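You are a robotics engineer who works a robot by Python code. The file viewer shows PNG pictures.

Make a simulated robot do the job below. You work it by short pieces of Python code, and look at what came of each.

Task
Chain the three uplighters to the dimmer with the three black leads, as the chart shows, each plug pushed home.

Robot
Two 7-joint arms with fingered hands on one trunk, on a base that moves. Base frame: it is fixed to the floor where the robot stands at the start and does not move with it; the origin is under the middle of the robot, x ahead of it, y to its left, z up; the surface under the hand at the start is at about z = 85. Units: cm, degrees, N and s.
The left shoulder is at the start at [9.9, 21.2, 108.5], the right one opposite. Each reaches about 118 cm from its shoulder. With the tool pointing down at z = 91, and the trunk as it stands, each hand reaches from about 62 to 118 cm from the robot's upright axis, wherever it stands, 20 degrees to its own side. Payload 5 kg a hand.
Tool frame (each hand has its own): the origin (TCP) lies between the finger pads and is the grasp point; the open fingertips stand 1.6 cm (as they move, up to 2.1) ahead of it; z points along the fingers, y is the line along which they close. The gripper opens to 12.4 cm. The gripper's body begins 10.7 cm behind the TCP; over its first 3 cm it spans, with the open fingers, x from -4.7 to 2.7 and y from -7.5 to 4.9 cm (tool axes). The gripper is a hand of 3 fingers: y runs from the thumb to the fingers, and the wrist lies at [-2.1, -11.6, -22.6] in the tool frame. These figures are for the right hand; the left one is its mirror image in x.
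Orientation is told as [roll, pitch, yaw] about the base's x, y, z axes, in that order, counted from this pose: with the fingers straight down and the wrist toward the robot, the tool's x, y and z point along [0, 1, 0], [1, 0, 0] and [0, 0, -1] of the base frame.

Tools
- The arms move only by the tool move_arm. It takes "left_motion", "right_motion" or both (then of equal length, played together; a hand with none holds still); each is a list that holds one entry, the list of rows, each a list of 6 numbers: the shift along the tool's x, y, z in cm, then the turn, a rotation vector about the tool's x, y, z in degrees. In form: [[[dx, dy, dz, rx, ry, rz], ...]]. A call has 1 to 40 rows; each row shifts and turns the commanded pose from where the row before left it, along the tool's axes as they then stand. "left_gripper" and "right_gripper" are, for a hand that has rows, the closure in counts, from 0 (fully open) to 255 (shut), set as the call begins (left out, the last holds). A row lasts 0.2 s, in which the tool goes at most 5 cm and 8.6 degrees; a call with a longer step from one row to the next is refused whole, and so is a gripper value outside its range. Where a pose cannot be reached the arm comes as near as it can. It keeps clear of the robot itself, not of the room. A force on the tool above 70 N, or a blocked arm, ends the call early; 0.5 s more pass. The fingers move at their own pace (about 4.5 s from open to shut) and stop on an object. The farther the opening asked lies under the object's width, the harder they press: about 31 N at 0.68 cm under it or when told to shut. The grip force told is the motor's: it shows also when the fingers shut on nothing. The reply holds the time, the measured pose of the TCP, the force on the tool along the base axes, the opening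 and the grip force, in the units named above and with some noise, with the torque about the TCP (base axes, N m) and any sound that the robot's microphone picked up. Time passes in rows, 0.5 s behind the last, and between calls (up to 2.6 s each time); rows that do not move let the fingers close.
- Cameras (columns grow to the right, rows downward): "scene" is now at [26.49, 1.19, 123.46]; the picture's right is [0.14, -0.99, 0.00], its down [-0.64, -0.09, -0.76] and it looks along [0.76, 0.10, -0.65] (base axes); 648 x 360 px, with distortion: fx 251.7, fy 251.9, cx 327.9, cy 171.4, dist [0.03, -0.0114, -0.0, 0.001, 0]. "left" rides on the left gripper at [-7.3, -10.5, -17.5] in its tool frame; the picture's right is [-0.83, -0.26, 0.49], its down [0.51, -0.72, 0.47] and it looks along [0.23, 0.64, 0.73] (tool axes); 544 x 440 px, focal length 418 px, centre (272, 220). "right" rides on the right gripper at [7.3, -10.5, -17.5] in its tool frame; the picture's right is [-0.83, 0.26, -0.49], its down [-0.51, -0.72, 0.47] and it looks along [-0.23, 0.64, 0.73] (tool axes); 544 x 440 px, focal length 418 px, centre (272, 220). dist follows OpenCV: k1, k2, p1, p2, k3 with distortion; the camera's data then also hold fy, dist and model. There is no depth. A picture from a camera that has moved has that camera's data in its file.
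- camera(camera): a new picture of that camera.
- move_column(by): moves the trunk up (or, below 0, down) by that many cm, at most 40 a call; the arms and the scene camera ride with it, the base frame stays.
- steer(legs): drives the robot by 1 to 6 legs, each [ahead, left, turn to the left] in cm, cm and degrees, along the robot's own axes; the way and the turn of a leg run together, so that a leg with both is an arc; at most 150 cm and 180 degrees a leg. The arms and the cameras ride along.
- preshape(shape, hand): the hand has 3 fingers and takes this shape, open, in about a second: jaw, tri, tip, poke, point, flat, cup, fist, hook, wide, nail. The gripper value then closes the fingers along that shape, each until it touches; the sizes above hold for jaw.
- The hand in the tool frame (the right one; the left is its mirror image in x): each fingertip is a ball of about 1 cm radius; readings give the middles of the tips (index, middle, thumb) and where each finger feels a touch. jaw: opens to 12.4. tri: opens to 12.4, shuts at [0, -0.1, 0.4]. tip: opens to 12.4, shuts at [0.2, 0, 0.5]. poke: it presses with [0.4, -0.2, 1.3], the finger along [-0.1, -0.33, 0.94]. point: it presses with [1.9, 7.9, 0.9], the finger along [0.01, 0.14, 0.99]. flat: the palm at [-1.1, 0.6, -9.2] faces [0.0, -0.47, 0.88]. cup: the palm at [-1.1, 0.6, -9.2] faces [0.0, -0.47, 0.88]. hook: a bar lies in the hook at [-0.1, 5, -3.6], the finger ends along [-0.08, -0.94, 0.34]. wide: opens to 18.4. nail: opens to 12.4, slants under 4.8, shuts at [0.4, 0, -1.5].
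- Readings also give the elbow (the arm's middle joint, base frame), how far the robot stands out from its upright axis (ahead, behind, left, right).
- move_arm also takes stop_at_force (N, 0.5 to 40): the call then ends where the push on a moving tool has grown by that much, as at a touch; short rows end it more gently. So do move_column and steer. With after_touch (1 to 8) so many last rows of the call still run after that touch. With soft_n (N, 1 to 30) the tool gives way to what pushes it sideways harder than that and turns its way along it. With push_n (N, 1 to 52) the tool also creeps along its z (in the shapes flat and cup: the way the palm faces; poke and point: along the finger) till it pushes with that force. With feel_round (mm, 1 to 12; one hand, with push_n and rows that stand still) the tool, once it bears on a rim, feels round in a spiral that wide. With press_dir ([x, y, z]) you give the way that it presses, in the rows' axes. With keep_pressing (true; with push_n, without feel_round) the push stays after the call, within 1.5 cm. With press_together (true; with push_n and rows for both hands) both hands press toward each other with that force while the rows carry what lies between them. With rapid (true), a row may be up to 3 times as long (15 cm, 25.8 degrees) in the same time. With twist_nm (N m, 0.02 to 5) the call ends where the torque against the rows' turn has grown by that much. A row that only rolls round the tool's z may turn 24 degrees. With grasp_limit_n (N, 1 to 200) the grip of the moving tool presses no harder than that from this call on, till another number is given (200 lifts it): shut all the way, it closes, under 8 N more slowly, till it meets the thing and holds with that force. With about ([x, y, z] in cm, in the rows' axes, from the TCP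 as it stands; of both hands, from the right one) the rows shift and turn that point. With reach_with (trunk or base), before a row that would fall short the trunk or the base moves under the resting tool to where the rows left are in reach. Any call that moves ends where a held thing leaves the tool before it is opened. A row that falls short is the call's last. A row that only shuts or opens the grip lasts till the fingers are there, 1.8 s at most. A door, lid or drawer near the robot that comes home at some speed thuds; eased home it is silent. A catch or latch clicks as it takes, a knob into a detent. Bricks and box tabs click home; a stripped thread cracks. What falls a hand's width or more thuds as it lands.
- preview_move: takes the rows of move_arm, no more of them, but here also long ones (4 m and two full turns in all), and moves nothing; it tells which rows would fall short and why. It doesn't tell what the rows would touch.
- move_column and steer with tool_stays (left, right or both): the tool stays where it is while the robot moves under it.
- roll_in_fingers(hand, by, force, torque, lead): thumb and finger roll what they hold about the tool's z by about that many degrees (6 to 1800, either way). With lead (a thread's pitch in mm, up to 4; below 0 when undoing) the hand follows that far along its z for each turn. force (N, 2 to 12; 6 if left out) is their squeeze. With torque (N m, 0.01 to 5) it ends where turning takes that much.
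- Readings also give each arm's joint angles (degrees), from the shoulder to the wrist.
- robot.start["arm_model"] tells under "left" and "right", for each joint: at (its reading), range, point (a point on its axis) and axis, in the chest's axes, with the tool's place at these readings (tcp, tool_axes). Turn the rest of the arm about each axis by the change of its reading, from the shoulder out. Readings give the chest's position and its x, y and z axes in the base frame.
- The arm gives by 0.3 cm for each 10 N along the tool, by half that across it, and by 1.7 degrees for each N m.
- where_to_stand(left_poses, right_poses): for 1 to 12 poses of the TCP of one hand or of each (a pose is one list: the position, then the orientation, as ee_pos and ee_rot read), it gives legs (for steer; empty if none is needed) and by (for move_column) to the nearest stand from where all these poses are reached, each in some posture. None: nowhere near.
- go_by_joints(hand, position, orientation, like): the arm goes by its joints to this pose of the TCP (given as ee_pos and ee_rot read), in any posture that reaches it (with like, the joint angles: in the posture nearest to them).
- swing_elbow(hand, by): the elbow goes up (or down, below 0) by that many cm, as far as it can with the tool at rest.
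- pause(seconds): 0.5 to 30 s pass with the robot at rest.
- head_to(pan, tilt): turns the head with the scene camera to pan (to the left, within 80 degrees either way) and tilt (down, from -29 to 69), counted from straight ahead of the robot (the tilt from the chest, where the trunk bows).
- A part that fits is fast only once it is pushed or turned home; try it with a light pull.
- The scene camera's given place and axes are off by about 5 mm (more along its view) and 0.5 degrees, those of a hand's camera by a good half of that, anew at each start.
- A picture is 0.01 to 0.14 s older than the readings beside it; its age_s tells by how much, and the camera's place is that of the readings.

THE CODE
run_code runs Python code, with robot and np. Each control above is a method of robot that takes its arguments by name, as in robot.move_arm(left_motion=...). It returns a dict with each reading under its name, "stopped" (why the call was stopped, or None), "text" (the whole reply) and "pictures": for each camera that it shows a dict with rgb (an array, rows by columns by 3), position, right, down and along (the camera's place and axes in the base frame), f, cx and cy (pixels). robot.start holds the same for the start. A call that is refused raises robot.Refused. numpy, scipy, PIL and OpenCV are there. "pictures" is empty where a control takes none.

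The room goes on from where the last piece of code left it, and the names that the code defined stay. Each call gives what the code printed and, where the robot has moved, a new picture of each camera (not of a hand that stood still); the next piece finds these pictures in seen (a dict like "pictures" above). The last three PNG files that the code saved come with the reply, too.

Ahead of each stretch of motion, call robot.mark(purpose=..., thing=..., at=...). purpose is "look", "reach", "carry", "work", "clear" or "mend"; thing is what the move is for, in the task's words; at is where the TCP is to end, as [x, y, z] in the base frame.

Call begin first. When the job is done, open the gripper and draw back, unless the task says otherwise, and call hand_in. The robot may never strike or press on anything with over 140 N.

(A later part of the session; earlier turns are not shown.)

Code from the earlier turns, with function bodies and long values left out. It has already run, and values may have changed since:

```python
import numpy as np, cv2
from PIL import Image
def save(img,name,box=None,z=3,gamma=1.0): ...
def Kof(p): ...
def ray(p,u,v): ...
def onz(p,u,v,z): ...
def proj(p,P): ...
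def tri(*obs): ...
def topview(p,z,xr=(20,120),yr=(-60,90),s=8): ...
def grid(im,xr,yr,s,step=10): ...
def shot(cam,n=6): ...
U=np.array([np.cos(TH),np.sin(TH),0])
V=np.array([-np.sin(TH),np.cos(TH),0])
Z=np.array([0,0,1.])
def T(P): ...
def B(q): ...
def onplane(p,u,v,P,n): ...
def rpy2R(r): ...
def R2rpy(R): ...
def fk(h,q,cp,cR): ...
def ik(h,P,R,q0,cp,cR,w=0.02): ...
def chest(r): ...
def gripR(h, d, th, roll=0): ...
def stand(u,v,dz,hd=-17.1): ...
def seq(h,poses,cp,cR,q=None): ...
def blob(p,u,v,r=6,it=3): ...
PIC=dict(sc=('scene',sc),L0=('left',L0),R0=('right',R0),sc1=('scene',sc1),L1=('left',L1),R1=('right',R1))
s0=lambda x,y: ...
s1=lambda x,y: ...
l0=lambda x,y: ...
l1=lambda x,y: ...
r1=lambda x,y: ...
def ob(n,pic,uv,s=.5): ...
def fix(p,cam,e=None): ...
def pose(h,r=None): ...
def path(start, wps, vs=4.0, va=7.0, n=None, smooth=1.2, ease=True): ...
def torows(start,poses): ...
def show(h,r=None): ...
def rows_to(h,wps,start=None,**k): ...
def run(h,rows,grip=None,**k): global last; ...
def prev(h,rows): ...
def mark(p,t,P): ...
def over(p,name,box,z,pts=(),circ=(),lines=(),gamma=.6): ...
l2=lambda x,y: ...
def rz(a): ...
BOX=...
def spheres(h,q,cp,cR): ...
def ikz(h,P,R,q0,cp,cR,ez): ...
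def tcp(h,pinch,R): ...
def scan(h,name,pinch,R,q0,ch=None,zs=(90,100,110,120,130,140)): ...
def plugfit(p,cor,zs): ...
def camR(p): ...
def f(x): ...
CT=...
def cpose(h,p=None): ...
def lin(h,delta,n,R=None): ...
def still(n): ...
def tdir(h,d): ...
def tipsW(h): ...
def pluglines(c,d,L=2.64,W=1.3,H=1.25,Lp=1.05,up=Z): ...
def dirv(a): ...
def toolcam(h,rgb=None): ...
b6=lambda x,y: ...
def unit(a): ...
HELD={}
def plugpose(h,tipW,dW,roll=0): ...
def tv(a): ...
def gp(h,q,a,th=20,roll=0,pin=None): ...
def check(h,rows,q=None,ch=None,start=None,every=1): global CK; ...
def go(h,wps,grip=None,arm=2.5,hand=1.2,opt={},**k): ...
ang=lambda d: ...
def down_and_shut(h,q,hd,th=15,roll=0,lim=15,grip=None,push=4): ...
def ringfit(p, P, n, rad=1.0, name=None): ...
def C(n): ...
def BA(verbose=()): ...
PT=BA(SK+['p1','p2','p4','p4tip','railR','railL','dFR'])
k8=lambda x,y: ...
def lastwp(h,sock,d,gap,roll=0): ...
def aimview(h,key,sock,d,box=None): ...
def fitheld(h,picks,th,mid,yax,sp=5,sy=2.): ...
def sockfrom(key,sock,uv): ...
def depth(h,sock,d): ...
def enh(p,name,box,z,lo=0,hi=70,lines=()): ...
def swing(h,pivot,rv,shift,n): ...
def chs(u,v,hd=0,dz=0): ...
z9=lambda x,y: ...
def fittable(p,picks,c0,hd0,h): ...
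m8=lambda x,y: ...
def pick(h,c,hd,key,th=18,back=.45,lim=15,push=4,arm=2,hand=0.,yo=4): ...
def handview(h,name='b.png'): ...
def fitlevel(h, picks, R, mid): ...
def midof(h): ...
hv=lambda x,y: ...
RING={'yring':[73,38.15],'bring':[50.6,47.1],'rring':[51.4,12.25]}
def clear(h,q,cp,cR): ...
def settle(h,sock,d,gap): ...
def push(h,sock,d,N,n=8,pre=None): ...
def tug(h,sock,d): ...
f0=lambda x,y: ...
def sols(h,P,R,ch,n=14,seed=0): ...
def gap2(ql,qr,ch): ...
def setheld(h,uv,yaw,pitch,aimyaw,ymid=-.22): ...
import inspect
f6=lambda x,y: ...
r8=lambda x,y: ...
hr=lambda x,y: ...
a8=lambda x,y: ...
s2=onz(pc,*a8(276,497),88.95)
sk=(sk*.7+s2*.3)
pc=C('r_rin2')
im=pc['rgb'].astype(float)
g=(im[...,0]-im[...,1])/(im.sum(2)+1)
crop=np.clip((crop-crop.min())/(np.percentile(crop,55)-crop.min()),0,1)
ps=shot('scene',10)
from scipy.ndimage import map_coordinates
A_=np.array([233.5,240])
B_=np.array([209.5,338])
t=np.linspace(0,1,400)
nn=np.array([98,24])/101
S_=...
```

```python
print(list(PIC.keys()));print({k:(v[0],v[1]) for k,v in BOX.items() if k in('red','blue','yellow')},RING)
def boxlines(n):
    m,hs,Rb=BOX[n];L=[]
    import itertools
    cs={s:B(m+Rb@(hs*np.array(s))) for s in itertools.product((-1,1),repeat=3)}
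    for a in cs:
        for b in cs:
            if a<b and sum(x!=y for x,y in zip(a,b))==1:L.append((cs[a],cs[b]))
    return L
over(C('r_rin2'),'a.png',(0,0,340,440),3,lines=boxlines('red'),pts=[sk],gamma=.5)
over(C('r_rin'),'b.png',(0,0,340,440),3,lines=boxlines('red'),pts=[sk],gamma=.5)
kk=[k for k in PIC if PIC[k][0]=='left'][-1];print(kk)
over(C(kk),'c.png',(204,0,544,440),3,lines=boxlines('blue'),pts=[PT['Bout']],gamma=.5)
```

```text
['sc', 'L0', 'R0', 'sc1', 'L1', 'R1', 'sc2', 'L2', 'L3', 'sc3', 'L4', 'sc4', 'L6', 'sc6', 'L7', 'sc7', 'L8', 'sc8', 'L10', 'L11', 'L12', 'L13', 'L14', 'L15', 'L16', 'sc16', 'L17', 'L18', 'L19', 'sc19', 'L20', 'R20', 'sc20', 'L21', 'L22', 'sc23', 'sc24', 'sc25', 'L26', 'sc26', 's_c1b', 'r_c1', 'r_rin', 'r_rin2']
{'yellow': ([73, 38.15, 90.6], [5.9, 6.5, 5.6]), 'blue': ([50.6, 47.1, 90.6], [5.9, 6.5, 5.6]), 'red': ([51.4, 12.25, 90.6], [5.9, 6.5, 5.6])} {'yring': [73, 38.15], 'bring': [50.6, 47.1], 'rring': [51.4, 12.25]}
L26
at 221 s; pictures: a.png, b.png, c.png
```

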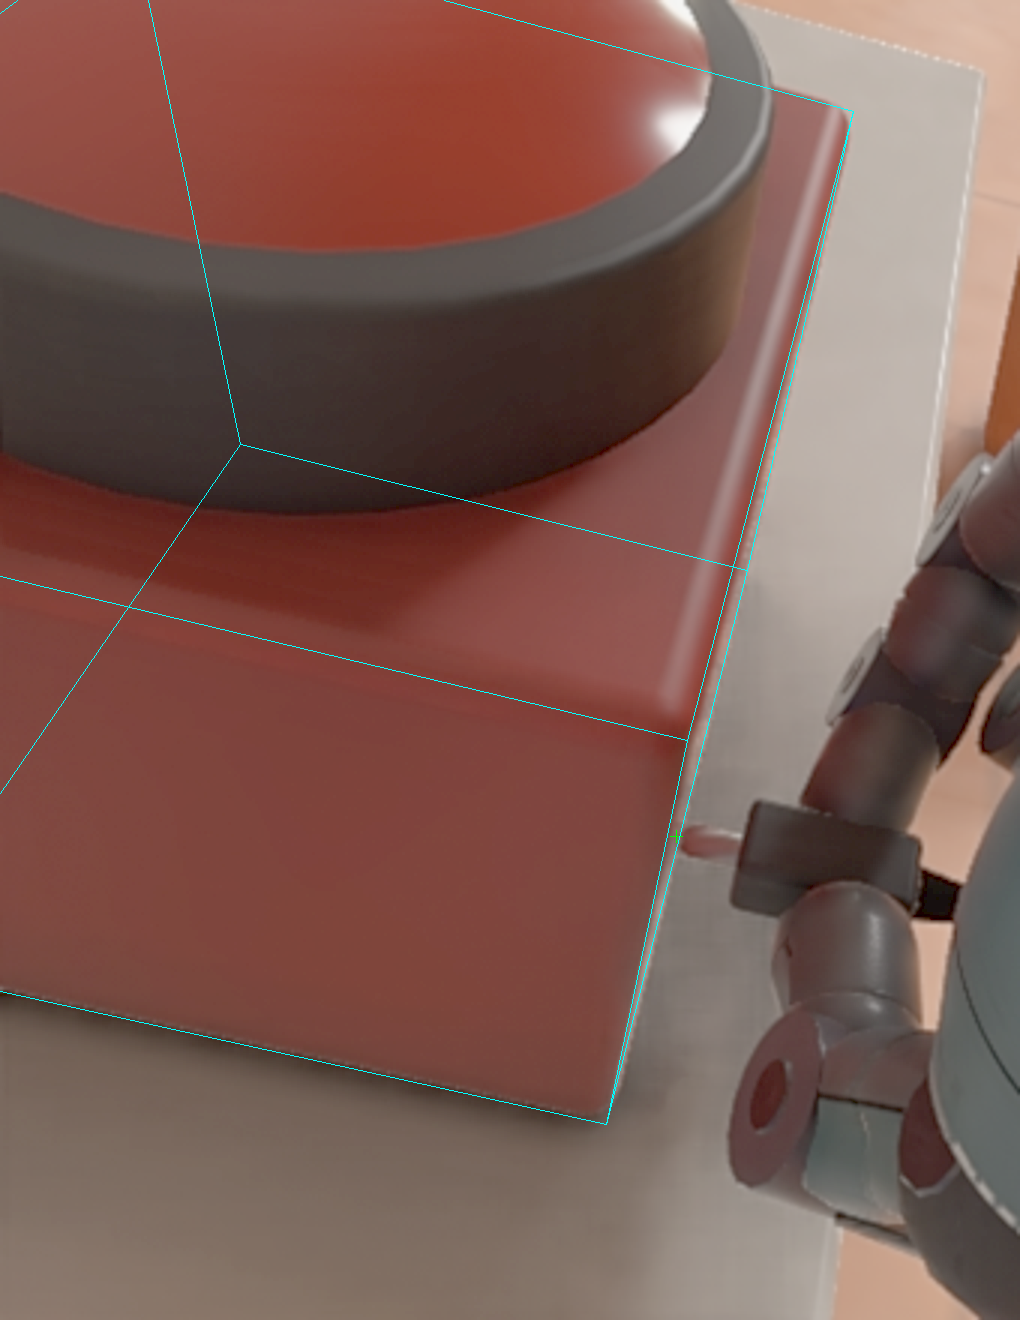

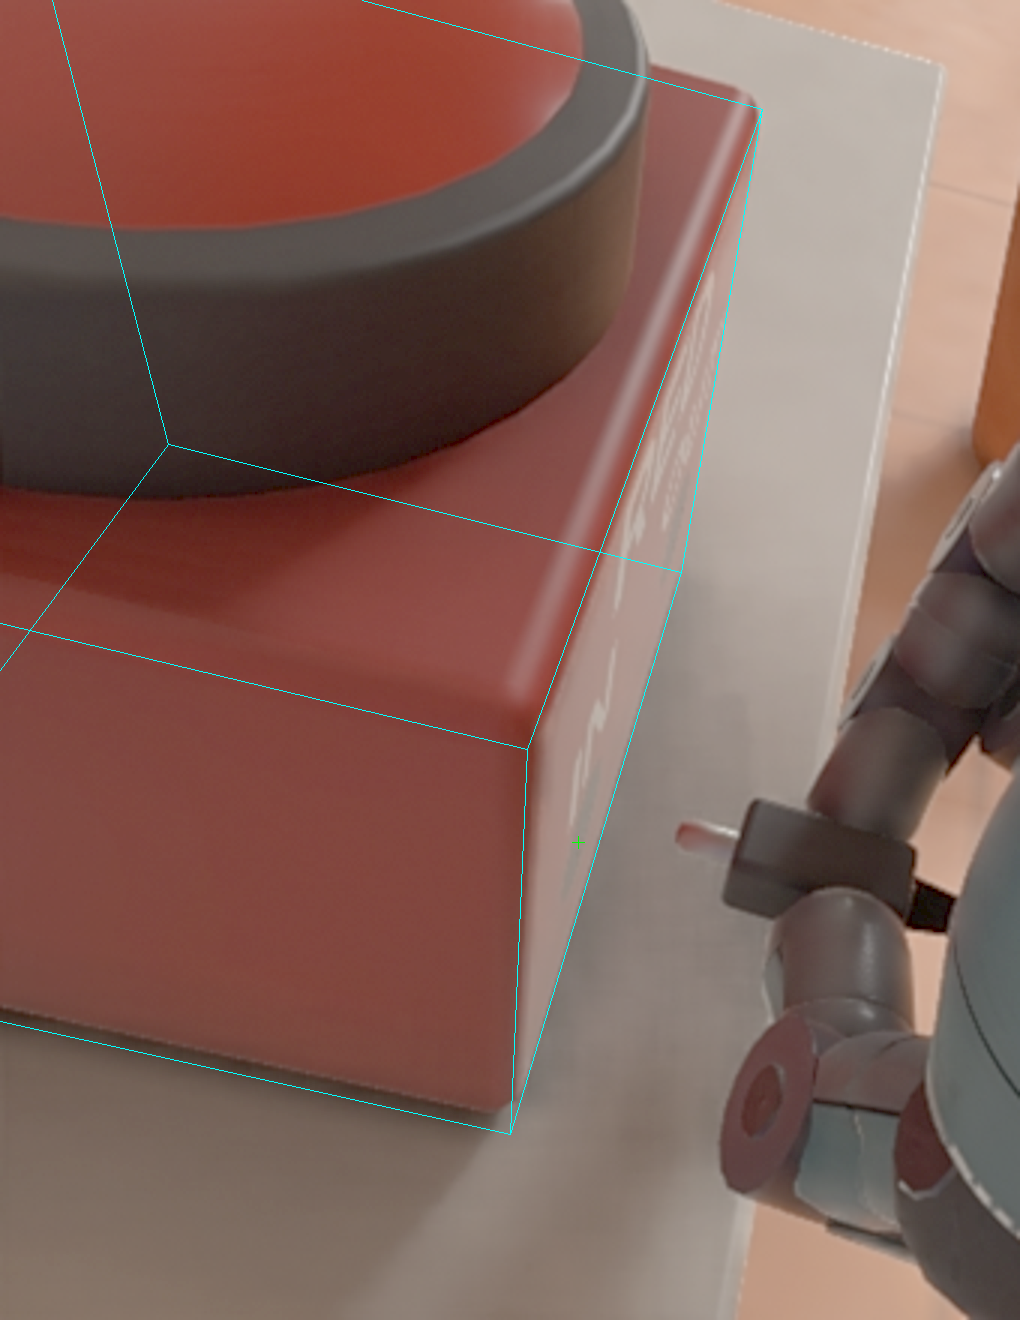

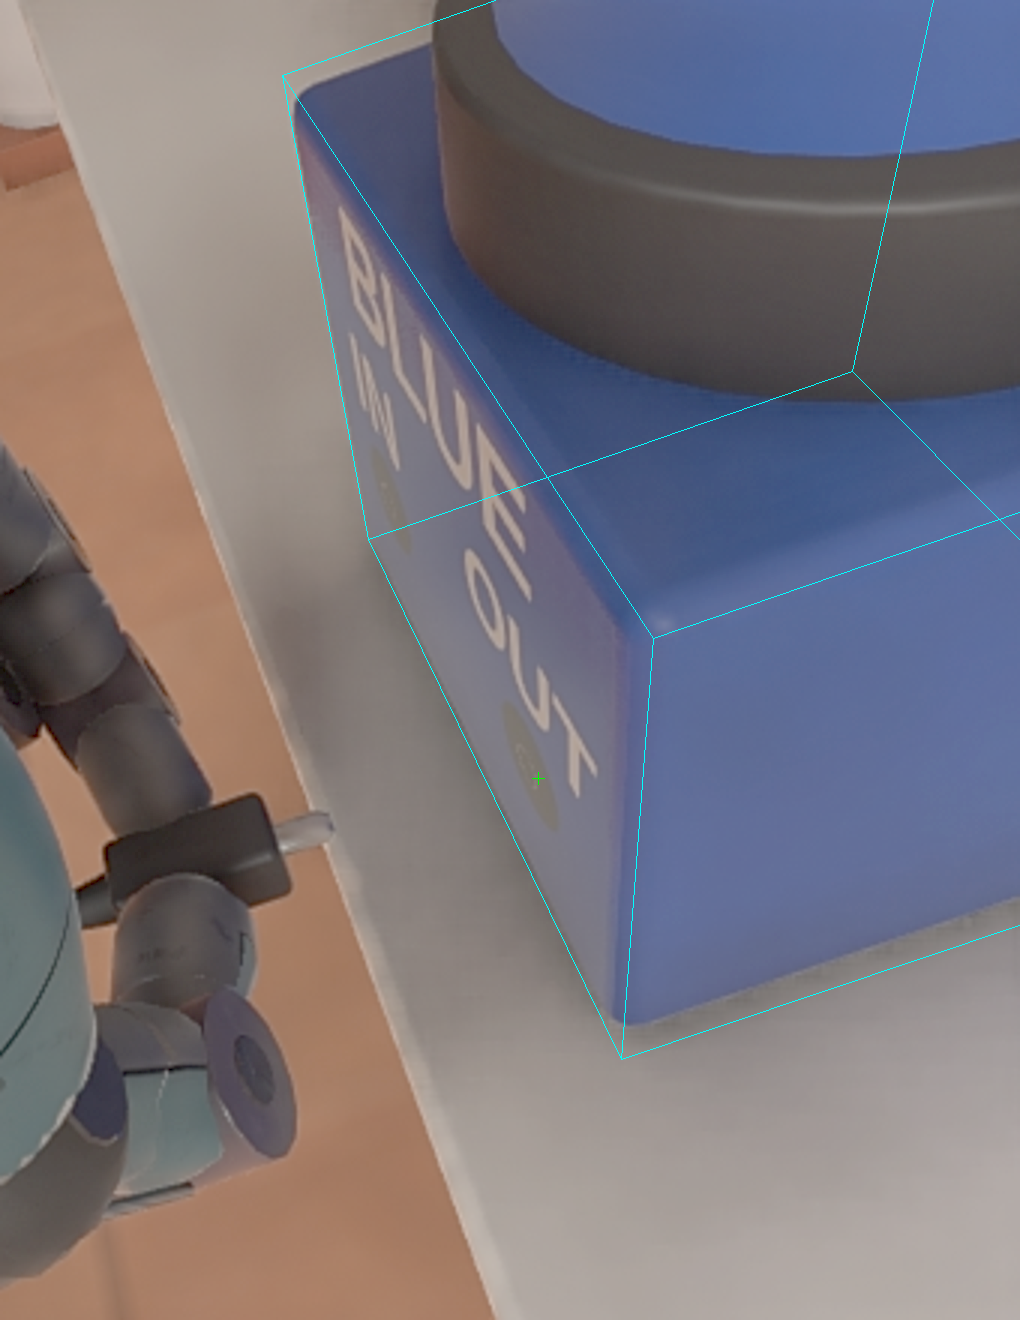

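```python
def edge(key,xs,y0f,ch,w=6):
    p=C(key);im=p['rgb'].astype(float);g=(im[...,ch]-im[...,1]);out=[]
    for x in xs:
        y0=int(round(y0f(x)));s=g[y0-w:y0+w+1,x];a,b=s[:2].mean(),s[-2:].mean()
        f=np.clip((s-b)/(a-b),0,1);out.append((x+.5,y0-w+f.sum()))
    return out
def angs(key,pts):
    p=C(key);o=[]
    for uv in pts:
        d=T(onz(p,*uv,85)-p['position']);o.append(np.degrees(np.arctan2(-d[2],abs(d[1]))))
    return np.mean(o),np.std(o)
res={}
res['r_rin2']=[angs('r_rin2',edge('r_rin2',range(261,274),lambda x:(93+(x*3-800)*.27)/3,0)),angs('r_rin2',edge('r_rin2',range(140,190),lambda x:(1092+(x*3-500)*.215)/3,0)),angs('r_rin2',[(225.5,280.5)])]
res['r_rin']=[angs('r_rin',edge('r_rin',range(222,243),lambda x:(76+(x*3-700)*.27)/3,0)),angs('r_rin',edge('r_rin',range(110,160),lambda x:(1092+(x*3-400)*.215)/3,0)),angs('r_rin',[(193.6,277.0)])]
res['L26']=[angs('L26',edge('L26',range(314,340),lambda x:(64-((x-204)*3-370)*.35)/3,2)),angs('L26',edge('L26',range(425,475),lambda x:(1003-((x-204)*3-700)*.335)/3,2)),angs('L26',[(204+530/3,767/3)])]
for k,v in res.items():print(k,np.round(v,2).tolist(),T(C(k)['position']))
# box coords: w = distance from the centre toward the camera's side
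for k,v in res.items():
    a,b,c=np.radians([x[0] for x in v])
    p1=np.array([-6.35,96.1]);p2=np.array([6.35,85.4])
    s=np.linalg.solve(np.array([[np.cos(a),-np.cos(b)],[np.sin(a),-np.sin(b)]]),p2-p1);cam=p1+s[0]*np.array([np.cos(a),np.sin(a)])
    rng=(cam-[3.3,88.95])@[np.cos(c),np.sin(c)];print(k,cam,'range to socket',rng,'perp',(cam-[3.3,88.95])@[-np.sin(c),np.cos(c)])
for h,k,t in(('left','L26',np.array([-2.96,-.42,-.26])),('right','r_rin2',np.array([3.0,-.44,-.65]))):
    P_,R_=cpose(h,PIC[k][1]);d=T(P_+R_@t-C(k)['position']);print(h,d,np.hypot(d[1],d[2]))
print(T(C('L26')['position'])-[44.7,44.03,88.98])
```

```text
r_rin2 [[26.3, 0.01], [71.31, 0.02], [59.28, 0.0]] [ 45.2   25.82 106.2 ]
r_rin [[26.75, 0.01], [72.04, 0.02], [59.81, 0.0]] [ 43.76  25.4  106.36]
L26 [[27.56, 0.01], [70.76, 0.01], [58.94, 0.0]] [ 40.73  33.59 106.32]
r_rin2 [ 13.25 105.79] range to socket 19.55377173012742 perp 0.05090371208520455
r_rin [ 12.98 105.84] range to socket 19.46551538992538 perp 0.1287018514439879
L26 [ 13.75 106.59] range to socket 20.50046077191728 perp 0.1505403033533553
left [  0.75  10.59 -17.46] 20.421906262035158
right [  0.21 -10.18 -17.18] 19.97072349620322
[ -3.97 -10.44  17.34]
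at 221 s; pictures: none, as the robot has not moved
```

```python
pc=C('s_c1b');g6=lambda x,y:(255+x/6,150+y/6)
for n,s0,pts in(('blue',PT['Bin'],[(92,125),(374,143),(118,283),(375,308),(168,238)]),('red',PT['Rin'],[(883,183),(1193,205),(845,348),(1120,378),(923,305),(1078,320)])):
    print(n);print(np.array([T(onplane(pc,*g6(*x),s0,U)) for x in pts]))
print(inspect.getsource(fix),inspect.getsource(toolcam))
for h in('left','right'):
    tc=toolcam(h);print(h,CT[h][0],{k:np.round(tc[k],4).tolist() for k in('position','right','down','along','f','cx','cy')})
L=C('L26')['rgb'][:,::-1];Rr_=C('r_rin')['rgb']
im=np.concatenate([L[60:440,200:544],Rr_[60:440,200:544]],1)
Image.fromarray((255*(im/255.)**.5).astype(np.uint8)).resize((688*2,760),Image.BICUBIC).save('a.png')
g=lambda a:(255*(a.mean(2)/255.)**.5).astype(np.uint8)
Image.fromarray(np.stack([g(L),g(Rr_),g(Rr_)],-1)[60:440,200:544]).resize((344*3,380*3),Image.BICUBIC).save('b.png')
```

```text
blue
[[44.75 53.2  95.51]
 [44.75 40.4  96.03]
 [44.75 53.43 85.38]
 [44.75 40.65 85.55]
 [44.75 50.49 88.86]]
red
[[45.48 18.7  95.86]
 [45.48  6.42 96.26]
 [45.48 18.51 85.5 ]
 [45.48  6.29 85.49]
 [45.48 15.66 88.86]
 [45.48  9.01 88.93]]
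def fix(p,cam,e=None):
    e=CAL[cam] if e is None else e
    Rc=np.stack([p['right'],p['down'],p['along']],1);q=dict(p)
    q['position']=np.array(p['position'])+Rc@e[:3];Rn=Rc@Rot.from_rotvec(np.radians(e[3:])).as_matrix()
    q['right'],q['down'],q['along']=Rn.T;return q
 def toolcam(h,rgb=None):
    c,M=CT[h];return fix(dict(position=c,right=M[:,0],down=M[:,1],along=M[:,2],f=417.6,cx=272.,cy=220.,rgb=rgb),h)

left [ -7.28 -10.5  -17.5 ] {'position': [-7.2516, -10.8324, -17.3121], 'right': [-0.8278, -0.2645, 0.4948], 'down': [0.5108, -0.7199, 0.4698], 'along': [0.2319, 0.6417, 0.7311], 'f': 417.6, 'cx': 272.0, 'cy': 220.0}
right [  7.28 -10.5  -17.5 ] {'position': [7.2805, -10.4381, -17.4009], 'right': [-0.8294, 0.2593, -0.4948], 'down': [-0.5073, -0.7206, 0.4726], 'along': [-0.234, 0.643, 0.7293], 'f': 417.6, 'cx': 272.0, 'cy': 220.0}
at 221 s; pictures: a.png, b.png
```

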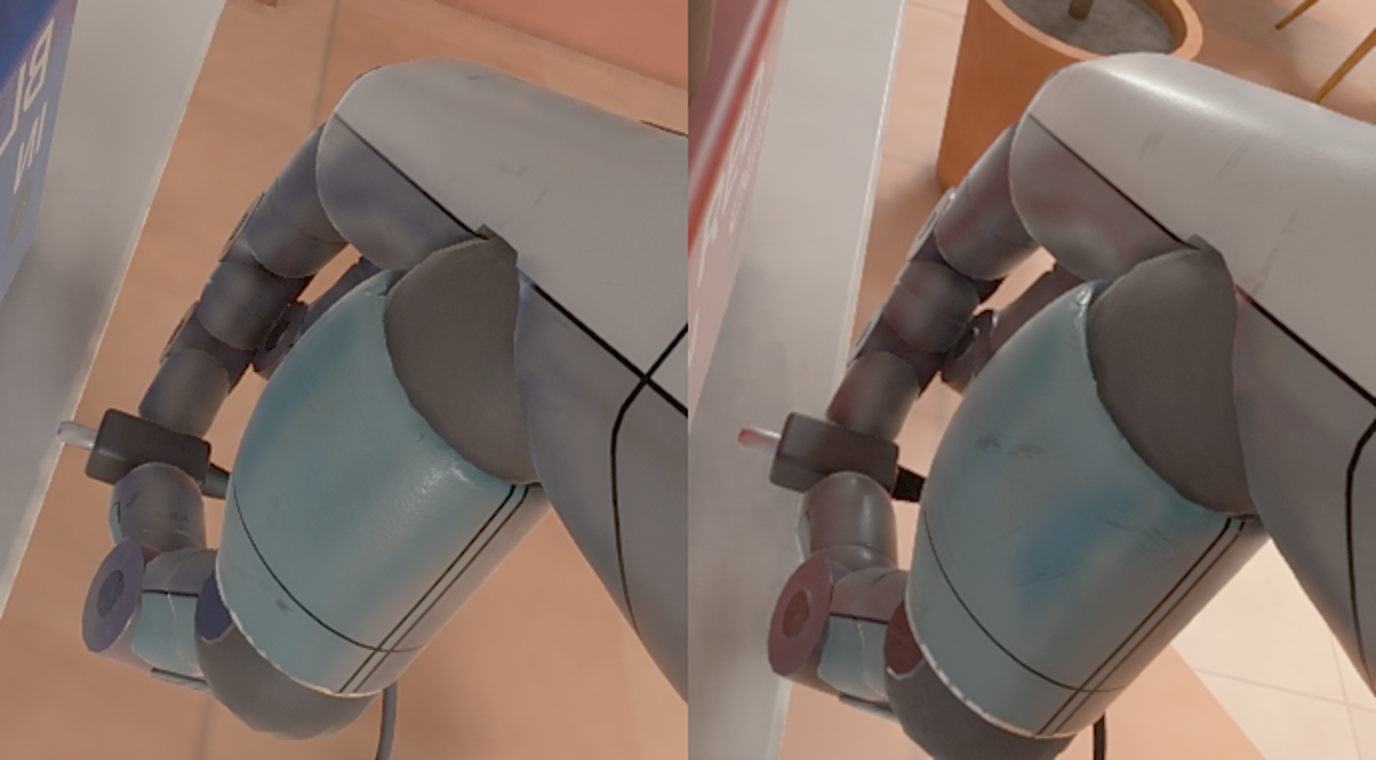

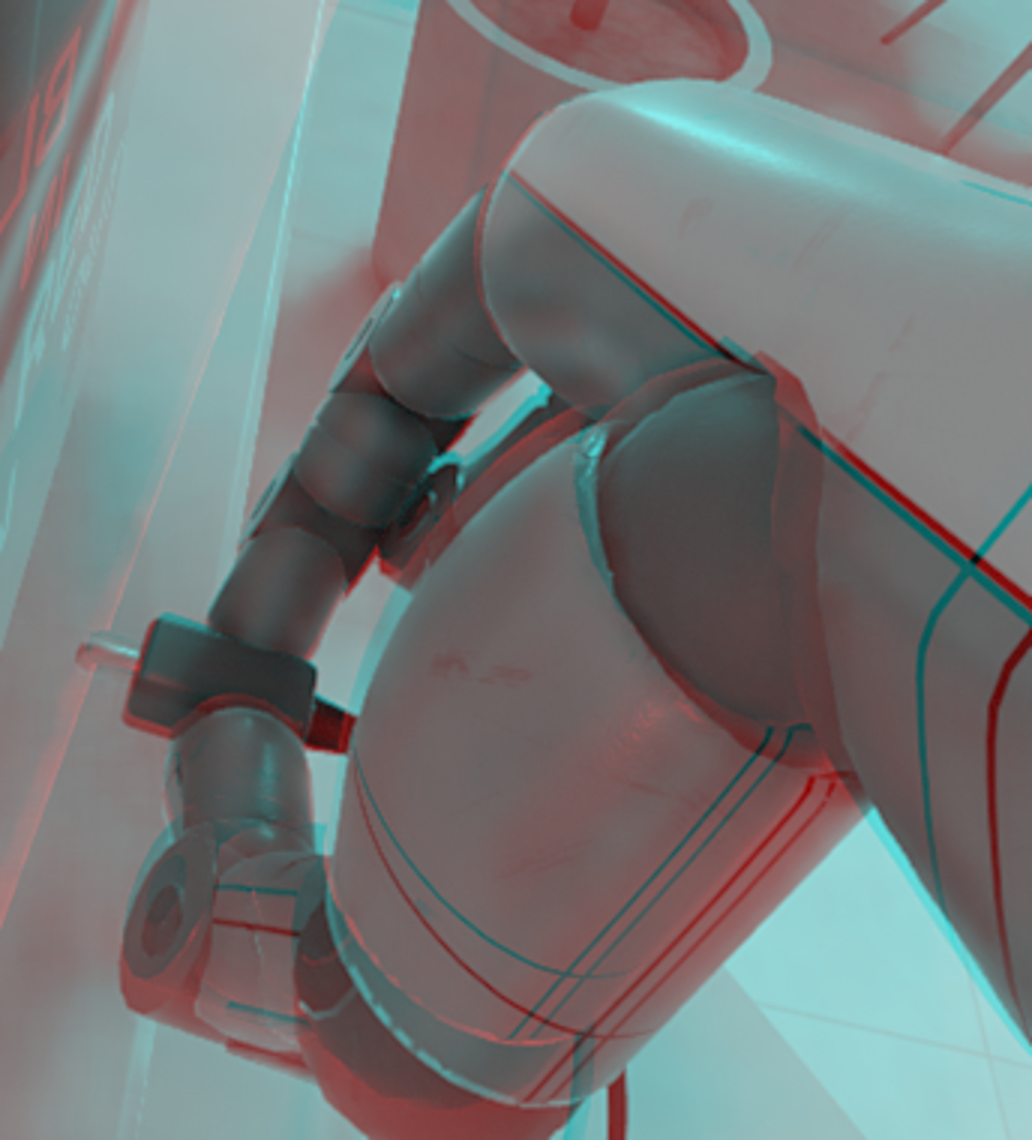

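```python
HELD['right']['tip']=np.array([3.0,-.3,-.37])
run('right',lin('right',-U*.3,1)+lin('right',V*.16+Z*.28,1))
e=push('right',sk,U,7,7)
handview('right');
```

```text
t 221.5 stop None | T [42.7  15.81 87.4 ] rot [19.1, -0.2, -113.9] F [-0.66  0.11  0.1 ] w 0.77 g 10.1 
 tips [[0.54, 1.3, -1.44], [-1.28, -0.31, -7.26], [0.39, -1.55, -1.64]] q [126.9, 25.0, -120.0, 107.8, -106.8, 100.5, 6.5] elbow [ 24.89  -9.88 128.22]
  > right_touch: [[0.61, 0.74, -1.4], -, [0.4, -0.65, -1.63]]
  > right joints allow a turn about the tool's z of: [190.0, -100.0]
t 223.3 stop None | T [43.13 15.66 87.5 ] rot [19.1, -0.2, -114.0] F [-7.23 -2.33 -0.4 ] w 0.77 g 22.0 
 tips [[0.8, 1.33, -1.41], [-1.35, -0.28, -7.09], [0.45, -1.49, -1.66]] q [126.8, 25.0, -119.9, 107.2, -106.9, 100.3, 6.1] elbow [ 24.99  -9.85 128.09]
  > left_mean force: [0.25, 0.01, -0.08]
  > right_mean force: [-3.76, 0.63, 0.13]
  > right_touch: [[0.69, 0.72, -1.24], -, [0.51, -0.71, -1.49]]
  > right joints allow a turn about the tool's z of: [190.0, -100.0]
   tip-socket [ 0.26  0.01 -0.01] [ 0.37  0.16 -0.12] meanF [-3.78 -0.5   0.13]
   torque [ 0.04 -0.09 -0.08]
at 223 s; pictures: scene, right, b.png
```

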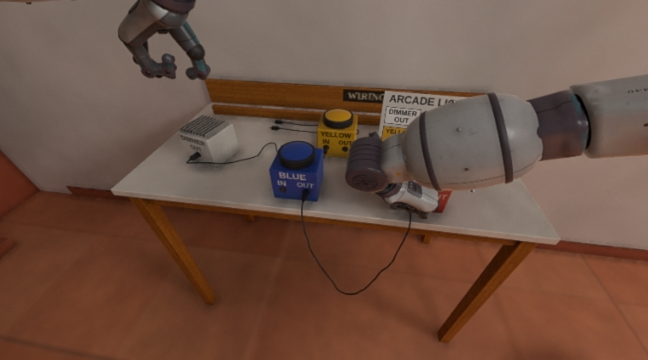

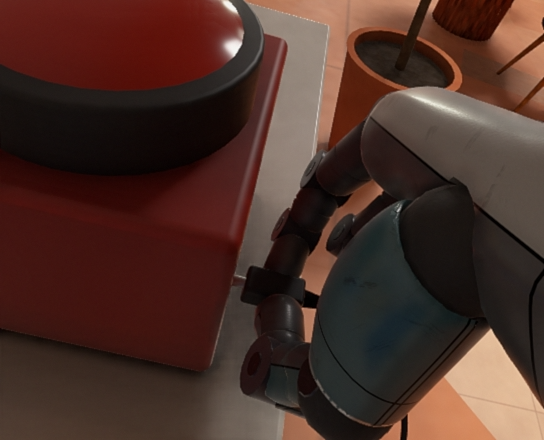

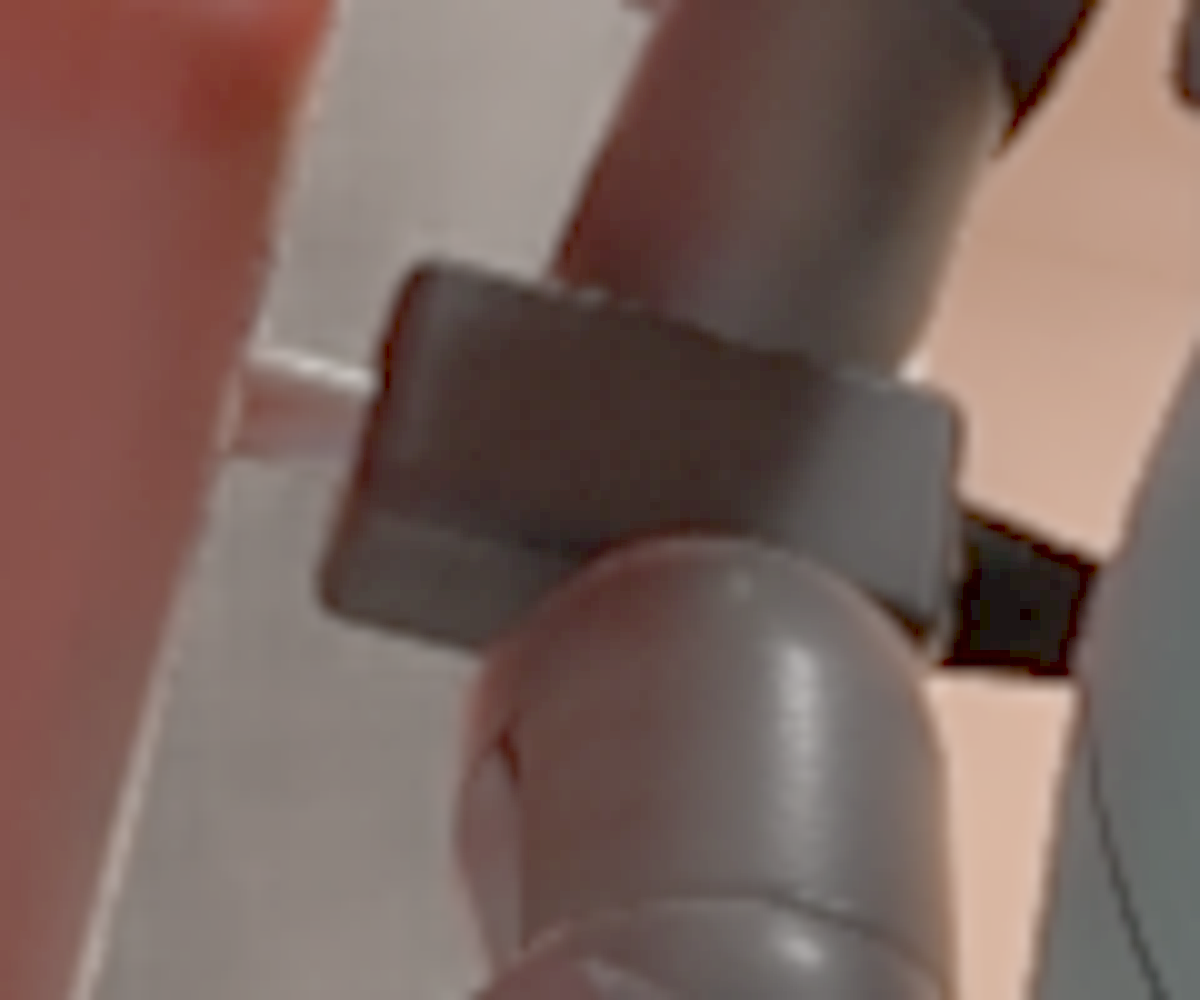

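```python
PIC['r_rin3']=('right',shot('right',8))
e=push('right',sk,U,15,12)
handview('right');
```

```text
t 225.8 stop None | T [43.74 15.74 87.51] rot [19.0, -0.2, -114.0] F [-12.93  -3.56  -0.6 ] w 0.79 g 21.9 
 tips [[0.8, 1.33, -1.41], [-1.35, -0.28, -7.09], [0.45, -1.49, -1.66]] q [126.7, 24.8, -119.9, 106.2, -107.0, 100.1, 5.3] elbow [ 24.94  -9.5  128.05]
  > left_mean force: [0.21, -0.06, -0.09]
  > right_mean force: [-10.34, 0.94, -0.11]
  > right_touch: [[0.68, 0.68, -1.27], -, [0.5, -0.77, -1.49]]
  > right joints allow a turn about the tool's z of: [190.0, -100.0]
  > heard: snap
   tip-socket [ 0.89  0.04 -0.08] [ 0.98  0.24 -0.11] meanF [-10.16  -2.14  -0.11]
   torque [ 0.04 -0.19 -0.04]
at 226 s; pictures: scene, right, b.png
```

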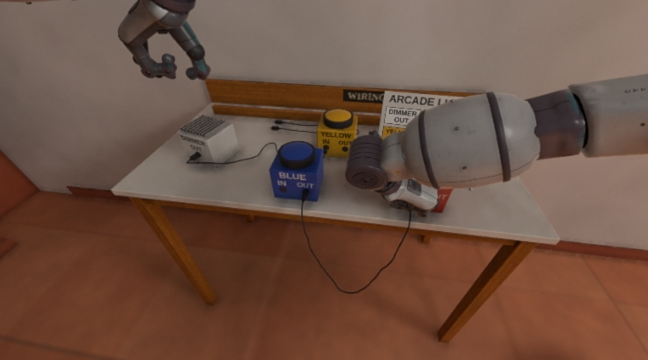

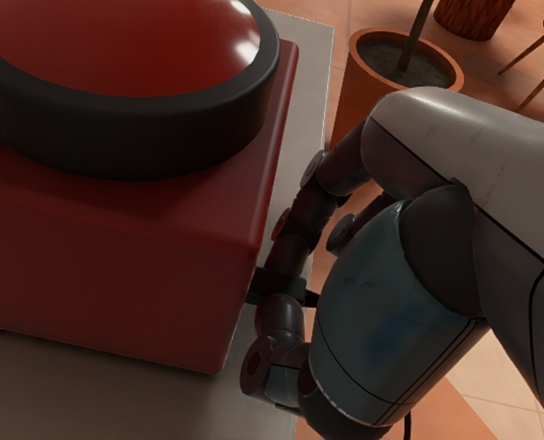

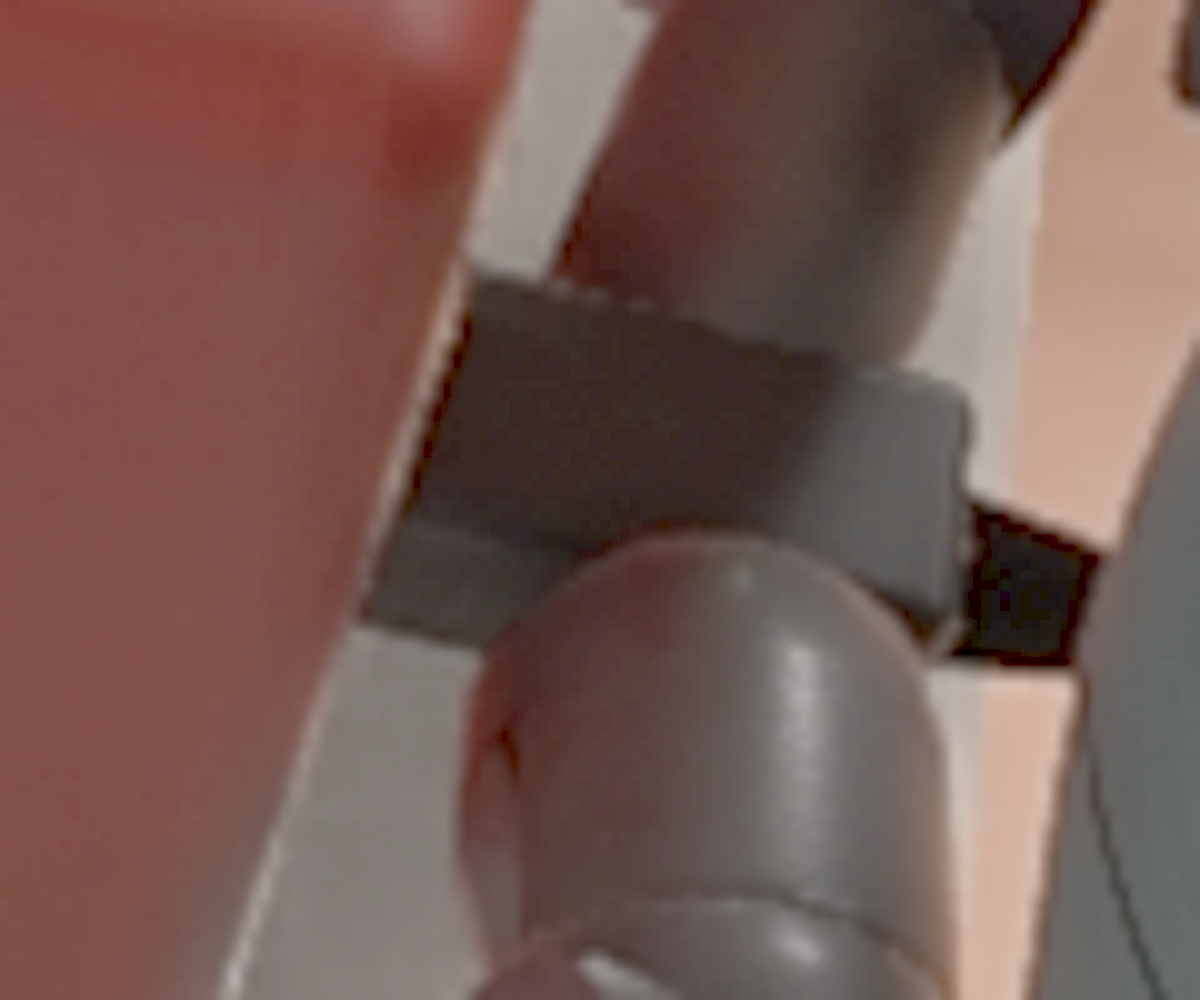

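```python
e,F=tug('right',sk,U);print(e,F)
PIC['r_rin4']=('right',handview('right'))
```

```text
t 227.7 stop None | T [43.43 15.79 87.59] rot [18.9, -0.2, -113.7] F [4.01 0.92 0.4 ] w 0.79 g 21.9 
 tips [[0.59, 1.35, -1.36], [-1.35, -0.28, -7.09], [0.58, -1.51, -1.68]] q [126.8, 24.9, -119.8, 106.8, -107.0, 100.3, 5.4] elbow [ 25.07  -9.6  128.15]
  > left_mean force: [-0.15, -0.23, 0.09]
  > right_mean force: [2.51, -1.23, 1.18]
  > right_touch: [[0.43, 0.52, -1.31], -, [0.52, -0.75, -1.54]]
  > right joints allow a turn about the tool's z of: [190.0, -100.0]
   tip-socket [0.61 0.24 0.  ] [ 0.67  0.3  -0.04] meanF [ 2.76 -0.44  1.18]
[ 0.64  0.27 -0.02] 2.7607100671795424
at 228 s; pictures: scene, b.png
```

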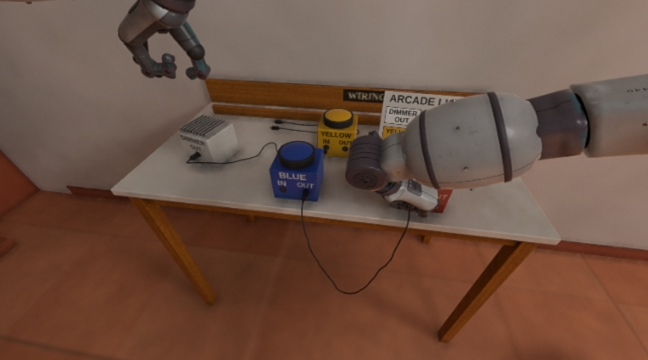

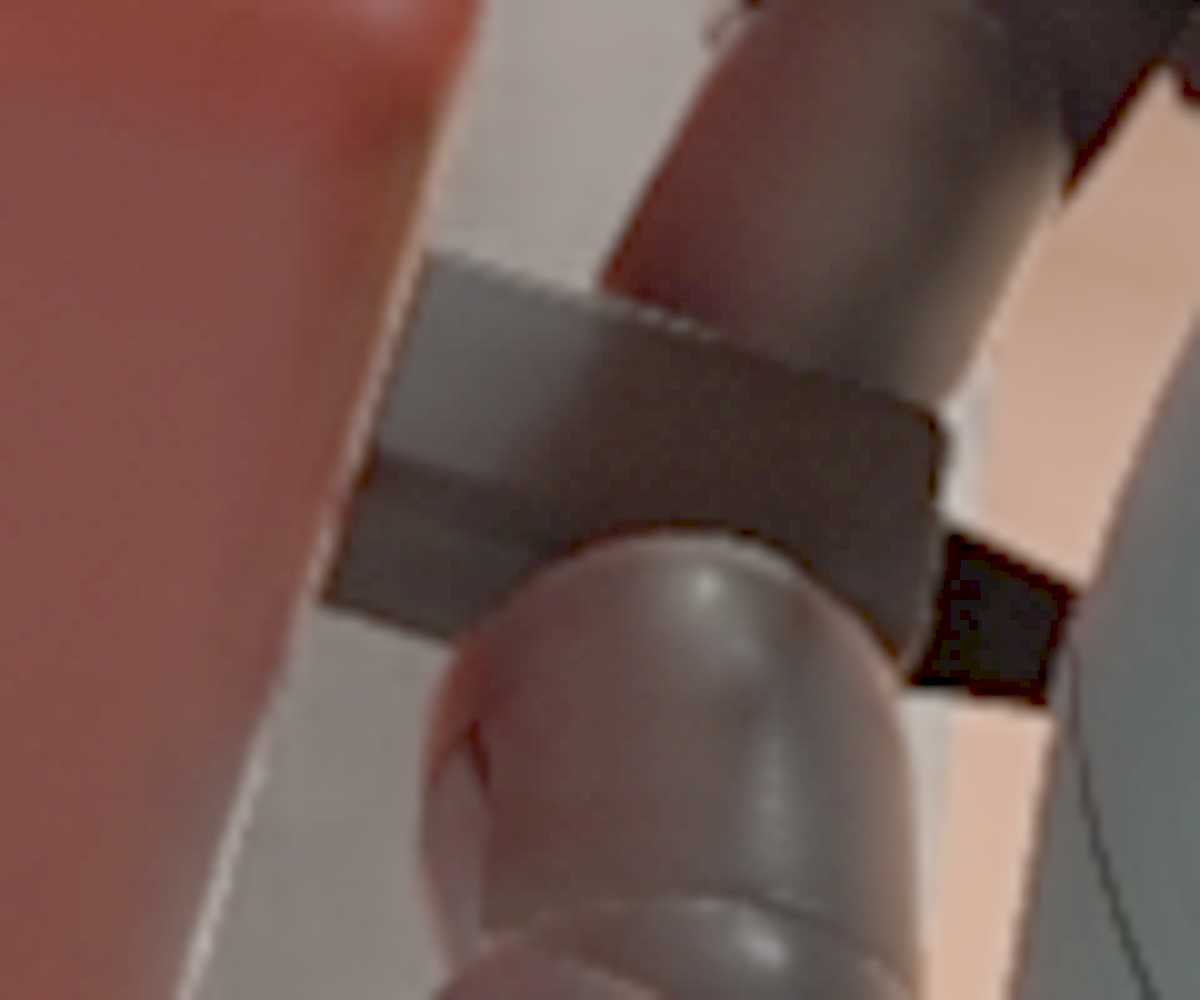

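```python
tc=toolcam('right')
for x in(1.0,1.3,1.6):
    print(x,[onplane(tc,*uv,[x,0,0],np.array([1.,0,0])).round(2) for uv in((255,366),(266,339),(248,397),(240,378),(272,360))])
print({k:(v[0],v[1]) for k,v in BOX.items()})
over(C('r_rin4'),'a.png',(220,270,360,440),7,gamma=.45)
```

```text
1.0 [array([ 1.  , -4.11, -2.19]), array([ 1.  , -3.01, -2.48]), array([ 1.  , -5.39, -2.41]), array([ 1.  , -4.36, -1.01]), array([ 1. , -4.2, -3.6])]
1.3 [array([ 1.3 , -4.41, -2.91]), array([ 1.3 , -3.36, -3.19]), array([ 1.3 , -5.63, -3.13]), array([ 1.3 , -4.65, -1.79]), array([ 1.3 , -4.5 , -4.26])]
1.6 [array([ 1.6 , -4.71, -3.64]), array([ 1.6 , -3.72, -3.91]), array([ 1.6 , -5.87, -3.84]), array([ 1.6 , -4.94, -2.57]), array([ 1.6 , -4.8 , -4.92])]
{'table': ([73, 40, 83.5], [32, 62.5, 1.5]), 'dimmer': ([62.6, 81.3, 91.5], [6, 6.4, 6.5]), 'yellow': ([73, 38.15, 90.6], [5.9, 6.5, 5.6]), 'blue': ([50.6, 47.1, 90.6], [5.9, 6.5, 5.6]), 'red': ([51.4, 12.25, 90.6], [5.9, 6.5, 5.6]), 'chart': ([69.6, 9, 95.7], [0.35, 15.1, 12.3]), 'rail': ([92.3, 54.2, 87.1], [0.95, 42, 2.1]), 'board': ([104.4, 40, 91], [0.9, 62.5, 6]), 'wall': ([115.2, 40, 120], [10, 200, 120]), 'strut': ([72.5, 18.0, 90], [4, 0.3, 5.5]), 'foot': ([70.8, 9.5, 85.15], [7.6, 15, 0.15])}
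at 228 s; pictures: a.png
```

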